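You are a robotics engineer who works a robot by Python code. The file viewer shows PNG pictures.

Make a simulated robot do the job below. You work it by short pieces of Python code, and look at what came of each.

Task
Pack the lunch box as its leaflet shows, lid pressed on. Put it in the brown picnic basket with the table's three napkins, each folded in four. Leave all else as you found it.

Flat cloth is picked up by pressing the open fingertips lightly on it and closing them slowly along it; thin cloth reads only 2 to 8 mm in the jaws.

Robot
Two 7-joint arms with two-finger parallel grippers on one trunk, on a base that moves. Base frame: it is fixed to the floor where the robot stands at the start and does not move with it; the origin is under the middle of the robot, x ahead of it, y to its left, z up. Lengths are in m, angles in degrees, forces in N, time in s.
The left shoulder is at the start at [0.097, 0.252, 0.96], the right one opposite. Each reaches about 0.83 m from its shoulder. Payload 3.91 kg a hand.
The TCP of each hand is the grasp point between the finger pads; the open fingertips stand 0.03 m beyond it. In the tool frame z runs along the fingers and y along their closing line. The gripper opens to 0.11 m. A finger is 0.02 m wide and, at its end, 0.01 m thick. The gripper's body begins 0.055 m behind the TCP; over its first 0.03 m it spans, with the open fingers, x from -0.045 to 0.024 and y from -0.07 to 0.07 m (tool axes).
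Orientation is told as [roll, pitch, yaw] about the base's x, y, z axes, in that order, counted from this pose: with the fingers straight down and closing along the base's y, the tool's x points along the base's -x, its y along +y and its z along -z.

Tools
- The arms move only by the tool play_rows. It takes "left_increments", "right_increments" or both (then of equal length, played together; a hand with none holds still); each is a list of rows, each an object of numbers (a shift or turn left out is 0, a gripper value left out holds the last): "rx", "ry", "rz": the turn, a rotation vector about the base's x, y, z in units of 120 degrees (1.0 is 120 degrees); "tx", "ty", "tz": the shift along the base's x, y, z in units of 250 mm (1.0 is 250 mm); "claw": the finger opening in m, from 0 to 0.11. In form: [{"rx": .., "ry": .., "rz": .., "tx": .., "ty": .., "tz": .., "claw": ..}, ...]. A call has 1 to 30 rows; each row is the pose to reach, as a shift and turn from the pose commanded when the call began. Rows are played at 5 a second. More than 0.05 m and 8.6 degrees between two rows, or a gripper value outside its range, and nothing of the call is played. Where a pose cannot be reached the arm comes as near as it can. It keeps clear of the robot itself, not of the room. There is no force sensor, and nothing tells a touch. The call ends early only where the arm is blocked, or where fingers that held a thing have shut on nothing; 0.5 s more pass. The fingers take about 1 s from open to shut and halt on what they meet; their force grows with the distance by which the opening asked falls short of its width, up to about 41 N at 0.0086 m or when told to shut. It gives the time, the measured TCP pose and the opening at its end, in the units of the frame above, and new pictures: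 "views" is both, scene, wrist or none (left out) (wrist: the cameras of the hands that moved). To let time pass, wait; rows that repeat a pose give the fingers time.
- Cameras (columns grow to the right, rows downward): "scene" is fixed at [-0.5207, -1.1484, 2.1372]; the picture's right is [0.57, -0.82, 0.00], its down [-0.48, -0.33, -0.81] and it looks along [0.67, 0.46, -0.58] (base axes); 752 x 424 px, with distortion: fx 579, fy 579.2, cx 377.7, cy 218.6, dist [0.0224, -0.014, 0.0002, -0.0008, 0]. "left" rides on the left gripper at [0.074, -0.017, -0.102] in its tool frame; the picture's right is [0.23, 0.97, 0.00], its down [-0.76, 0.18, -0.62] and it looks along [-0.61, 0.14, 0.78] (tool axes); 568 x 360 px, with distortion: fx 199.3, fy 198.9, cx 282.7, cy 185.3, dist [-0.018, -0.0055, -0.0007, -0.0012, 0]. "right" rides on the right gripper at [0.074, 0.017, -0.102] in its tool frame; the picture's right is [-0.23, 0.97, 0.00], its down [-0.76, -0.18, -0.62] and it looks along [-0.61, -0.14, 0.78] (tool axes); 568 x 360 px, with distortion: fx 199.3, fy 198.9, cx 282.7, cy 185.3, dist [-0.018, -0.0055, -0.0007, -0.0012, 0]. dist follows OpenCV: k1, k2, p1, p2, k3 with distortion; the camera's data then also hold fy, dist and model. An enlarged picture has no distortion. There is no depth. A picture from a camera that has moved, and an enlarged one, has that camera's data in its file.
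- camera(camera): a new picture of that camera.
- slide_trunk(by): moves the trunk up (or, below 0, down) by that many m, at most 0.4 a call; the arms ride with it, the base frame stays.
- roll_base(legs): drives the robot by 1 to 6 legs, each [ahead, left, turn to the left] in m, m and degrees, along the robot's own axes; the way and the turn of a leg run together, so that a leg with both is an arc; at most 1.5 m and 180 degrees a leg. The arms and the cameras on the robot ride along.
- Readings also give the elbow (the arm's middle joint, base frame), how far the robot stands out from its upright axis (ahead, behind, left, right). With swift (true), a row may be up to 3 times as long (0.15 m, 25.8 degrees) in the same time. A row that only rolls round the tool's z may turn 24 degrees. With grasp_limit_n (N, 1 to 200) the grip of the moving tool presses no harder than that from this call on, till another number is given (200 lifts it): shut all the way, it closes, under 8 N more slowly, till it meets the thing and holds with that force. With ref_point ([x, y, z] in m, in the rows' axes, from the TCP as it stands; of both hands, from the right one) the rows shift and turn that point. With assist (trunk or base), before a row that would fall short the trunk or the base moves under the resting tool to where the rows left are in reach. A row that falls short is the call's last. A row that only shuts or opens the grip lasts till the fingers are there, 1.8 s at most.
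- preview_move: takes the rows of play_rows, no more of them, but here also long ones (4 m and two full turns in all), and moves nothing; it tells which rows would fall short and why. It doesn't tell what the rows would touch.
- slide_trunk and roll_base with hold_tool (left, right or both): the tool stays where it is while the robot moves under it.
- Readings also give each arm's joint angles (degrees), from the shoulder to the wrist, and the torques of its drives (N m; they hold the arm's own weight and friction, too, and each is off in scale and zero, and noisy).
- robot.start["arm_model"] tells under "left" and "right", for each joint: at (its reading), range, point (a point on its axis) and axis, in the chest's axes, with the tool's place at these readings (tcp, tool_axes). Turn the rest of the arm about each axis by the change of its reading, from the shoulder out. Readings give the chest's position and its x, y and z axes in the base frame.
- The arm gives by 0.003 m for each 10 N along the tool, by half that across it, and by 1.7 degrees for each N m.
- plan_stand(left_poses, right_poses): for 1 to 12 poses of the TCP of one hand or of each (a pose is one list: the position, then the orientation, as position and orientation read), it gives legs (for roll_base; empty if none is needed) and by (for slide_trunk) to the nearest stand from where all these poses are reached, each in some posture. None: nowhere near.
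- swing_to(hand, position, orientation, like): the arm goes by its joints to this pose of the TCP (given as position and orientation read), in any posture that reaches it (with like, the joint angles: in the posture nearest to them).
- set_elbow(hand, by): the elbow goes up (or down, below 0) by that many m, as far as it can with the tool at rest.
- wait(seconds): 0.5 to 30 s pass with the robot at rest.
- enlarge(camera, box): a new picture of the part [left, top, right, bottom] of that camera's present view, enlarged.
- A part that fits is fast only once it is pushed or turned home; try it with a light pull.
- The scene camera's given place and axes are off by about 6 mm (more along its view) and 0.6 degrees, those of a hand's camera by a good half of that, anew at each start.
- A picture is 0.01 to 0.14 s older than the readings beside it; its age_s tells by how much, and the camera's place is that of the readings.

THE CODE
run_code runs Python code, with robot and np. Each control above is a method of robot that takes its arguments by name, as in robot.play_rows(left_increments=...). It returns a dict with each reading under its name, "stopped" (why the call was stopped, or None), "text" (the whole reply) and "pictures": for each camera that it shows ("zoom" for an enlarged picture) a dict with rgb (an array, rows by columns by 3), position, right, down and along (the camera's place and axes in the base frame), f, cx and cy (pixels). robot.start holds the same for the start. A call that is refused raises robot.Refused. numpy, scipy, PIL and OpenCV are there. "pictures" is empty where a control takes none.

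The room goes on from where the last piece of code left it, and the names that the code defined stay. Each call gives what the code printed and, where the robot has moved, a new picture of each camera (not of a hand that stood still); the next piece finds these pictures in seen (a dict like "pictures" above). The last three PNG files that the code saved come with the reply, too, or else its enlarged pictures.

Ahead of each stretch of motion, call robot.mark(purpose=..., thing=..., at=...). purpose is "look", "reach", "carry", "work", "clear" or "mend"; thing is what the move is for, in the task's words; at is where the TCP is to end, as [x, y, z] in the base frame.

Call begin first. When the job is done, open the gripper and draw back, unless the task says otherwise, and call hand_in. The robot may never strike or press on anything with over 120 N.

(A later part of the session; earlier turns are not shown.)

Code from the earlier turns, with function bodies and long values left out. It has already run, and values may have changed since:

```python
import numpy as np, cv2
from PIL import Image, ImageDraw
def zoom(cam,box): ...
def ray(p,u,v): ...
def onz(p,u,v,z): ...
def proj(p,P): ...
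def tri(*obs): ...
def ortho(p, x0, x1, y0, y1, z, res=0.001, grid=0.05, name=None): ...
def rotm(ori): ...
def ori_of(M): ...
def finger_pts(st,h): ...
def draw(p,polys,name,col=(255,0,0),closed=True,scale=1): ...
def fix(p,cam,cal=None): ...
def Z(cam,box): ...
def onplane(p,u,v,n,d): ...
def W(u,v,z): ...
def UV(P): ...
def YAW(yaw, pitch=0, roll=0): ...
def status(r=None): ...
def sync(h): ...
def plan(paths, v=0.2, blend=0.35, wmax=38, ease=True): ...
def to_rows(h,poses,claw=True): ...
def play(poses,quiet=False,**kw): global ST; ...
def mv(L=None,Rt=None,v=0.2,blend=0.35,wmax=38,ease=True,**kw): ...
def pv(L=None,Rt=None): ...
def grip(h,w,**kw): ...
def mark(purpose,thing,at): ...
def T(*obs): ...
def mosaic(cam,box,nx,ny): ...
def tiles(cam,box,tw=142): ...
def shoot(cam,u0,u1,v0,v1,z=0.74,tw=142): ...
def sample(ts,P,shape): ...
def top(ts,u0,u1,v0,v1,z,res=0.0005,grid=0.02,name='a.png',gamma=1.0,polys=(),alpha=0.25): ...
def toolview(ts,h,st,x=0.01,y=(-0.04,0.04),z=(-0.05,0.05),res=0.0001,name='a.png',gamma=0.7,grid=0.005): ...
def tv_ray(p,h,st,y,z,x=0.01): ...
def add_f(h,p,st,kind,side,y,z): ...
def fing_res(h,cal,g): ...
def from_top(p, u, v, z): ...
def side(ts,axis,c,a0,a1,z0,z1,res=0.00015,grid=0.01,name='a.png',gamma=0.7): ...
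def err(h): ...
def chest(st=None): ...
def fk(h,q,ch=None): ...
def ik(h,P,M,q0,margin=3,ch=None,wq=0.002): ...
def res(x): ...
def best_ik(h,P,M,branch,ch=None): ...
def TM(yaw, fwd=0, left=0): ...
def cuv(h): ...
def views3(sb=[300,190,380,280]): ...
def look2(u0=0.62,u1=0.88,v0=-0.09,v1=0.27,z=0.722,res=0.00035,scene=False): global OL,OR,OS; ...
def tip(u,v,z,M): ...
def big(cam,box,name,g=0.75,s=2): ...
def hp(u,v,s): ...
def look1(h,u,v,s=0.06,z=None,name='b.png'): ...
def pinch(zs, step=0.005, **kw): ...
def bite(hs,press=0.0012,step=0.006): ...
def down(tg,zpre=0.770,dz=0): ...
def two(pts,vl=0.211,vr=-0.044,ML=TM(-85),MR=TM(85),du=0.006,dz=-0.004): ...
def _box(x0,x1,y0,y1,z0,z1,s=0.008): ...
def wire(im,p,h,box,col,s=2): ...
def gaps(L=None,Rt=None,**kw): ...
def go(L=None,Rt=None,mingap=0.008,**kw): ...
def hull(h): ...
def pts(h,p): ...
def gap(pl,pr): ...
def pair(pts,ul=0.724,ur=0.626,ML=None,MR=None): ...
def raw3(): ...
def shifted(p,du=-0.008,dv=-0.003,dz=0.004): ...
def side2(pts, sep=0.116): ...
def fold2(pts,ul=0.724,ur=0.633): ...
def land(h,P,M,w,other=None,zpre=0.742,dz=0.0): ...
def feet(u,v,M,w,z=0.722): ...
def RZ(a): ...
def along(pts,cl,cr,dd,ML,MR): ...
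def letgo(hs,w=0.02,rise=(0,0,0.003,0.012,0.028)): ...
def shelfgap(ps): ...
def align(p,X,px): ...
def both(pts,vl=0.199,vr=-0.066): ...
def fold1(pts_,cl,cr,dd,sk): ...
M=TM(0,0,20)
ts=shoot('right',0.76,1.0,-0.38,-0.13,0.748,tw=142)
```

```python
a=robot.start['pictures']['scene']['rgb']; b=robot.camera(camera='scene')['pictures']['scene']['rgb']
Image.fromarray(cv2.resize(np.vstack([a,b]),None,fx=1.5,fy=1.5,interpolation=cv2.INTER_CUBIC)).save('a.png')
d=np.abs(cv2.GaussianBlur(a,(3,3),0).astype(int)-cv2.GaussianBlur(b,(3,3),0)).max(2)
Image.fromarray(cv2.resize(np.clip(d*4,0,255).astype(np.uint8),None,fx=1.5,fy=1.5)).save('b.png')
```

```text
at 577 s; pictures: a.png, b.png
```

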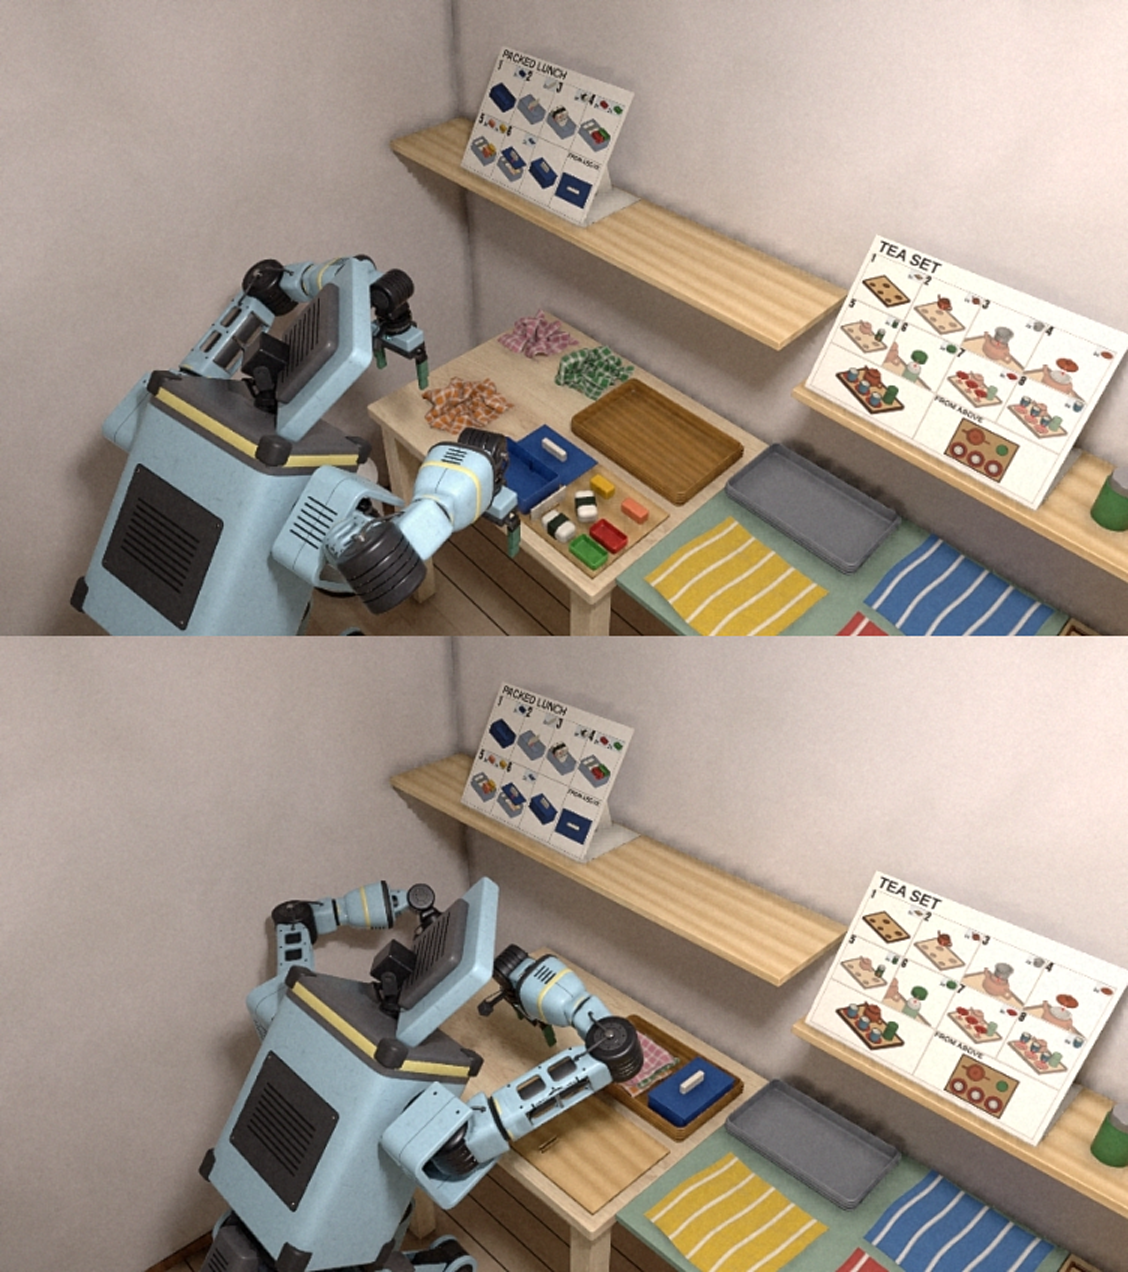

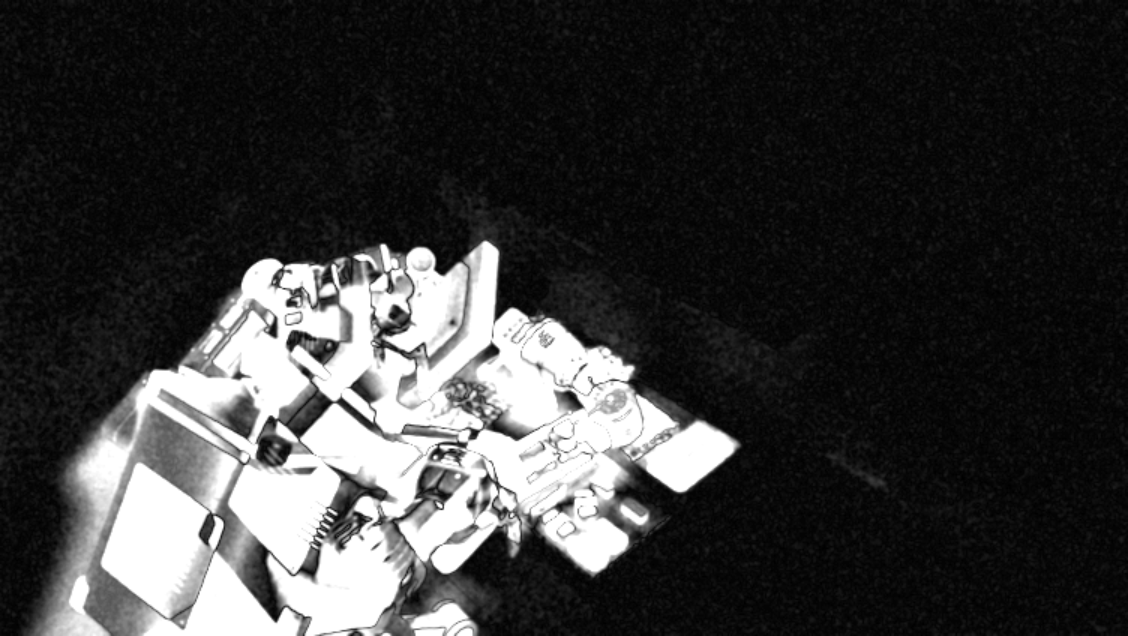

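Request:
hand_in()

```text
Handed in.
```

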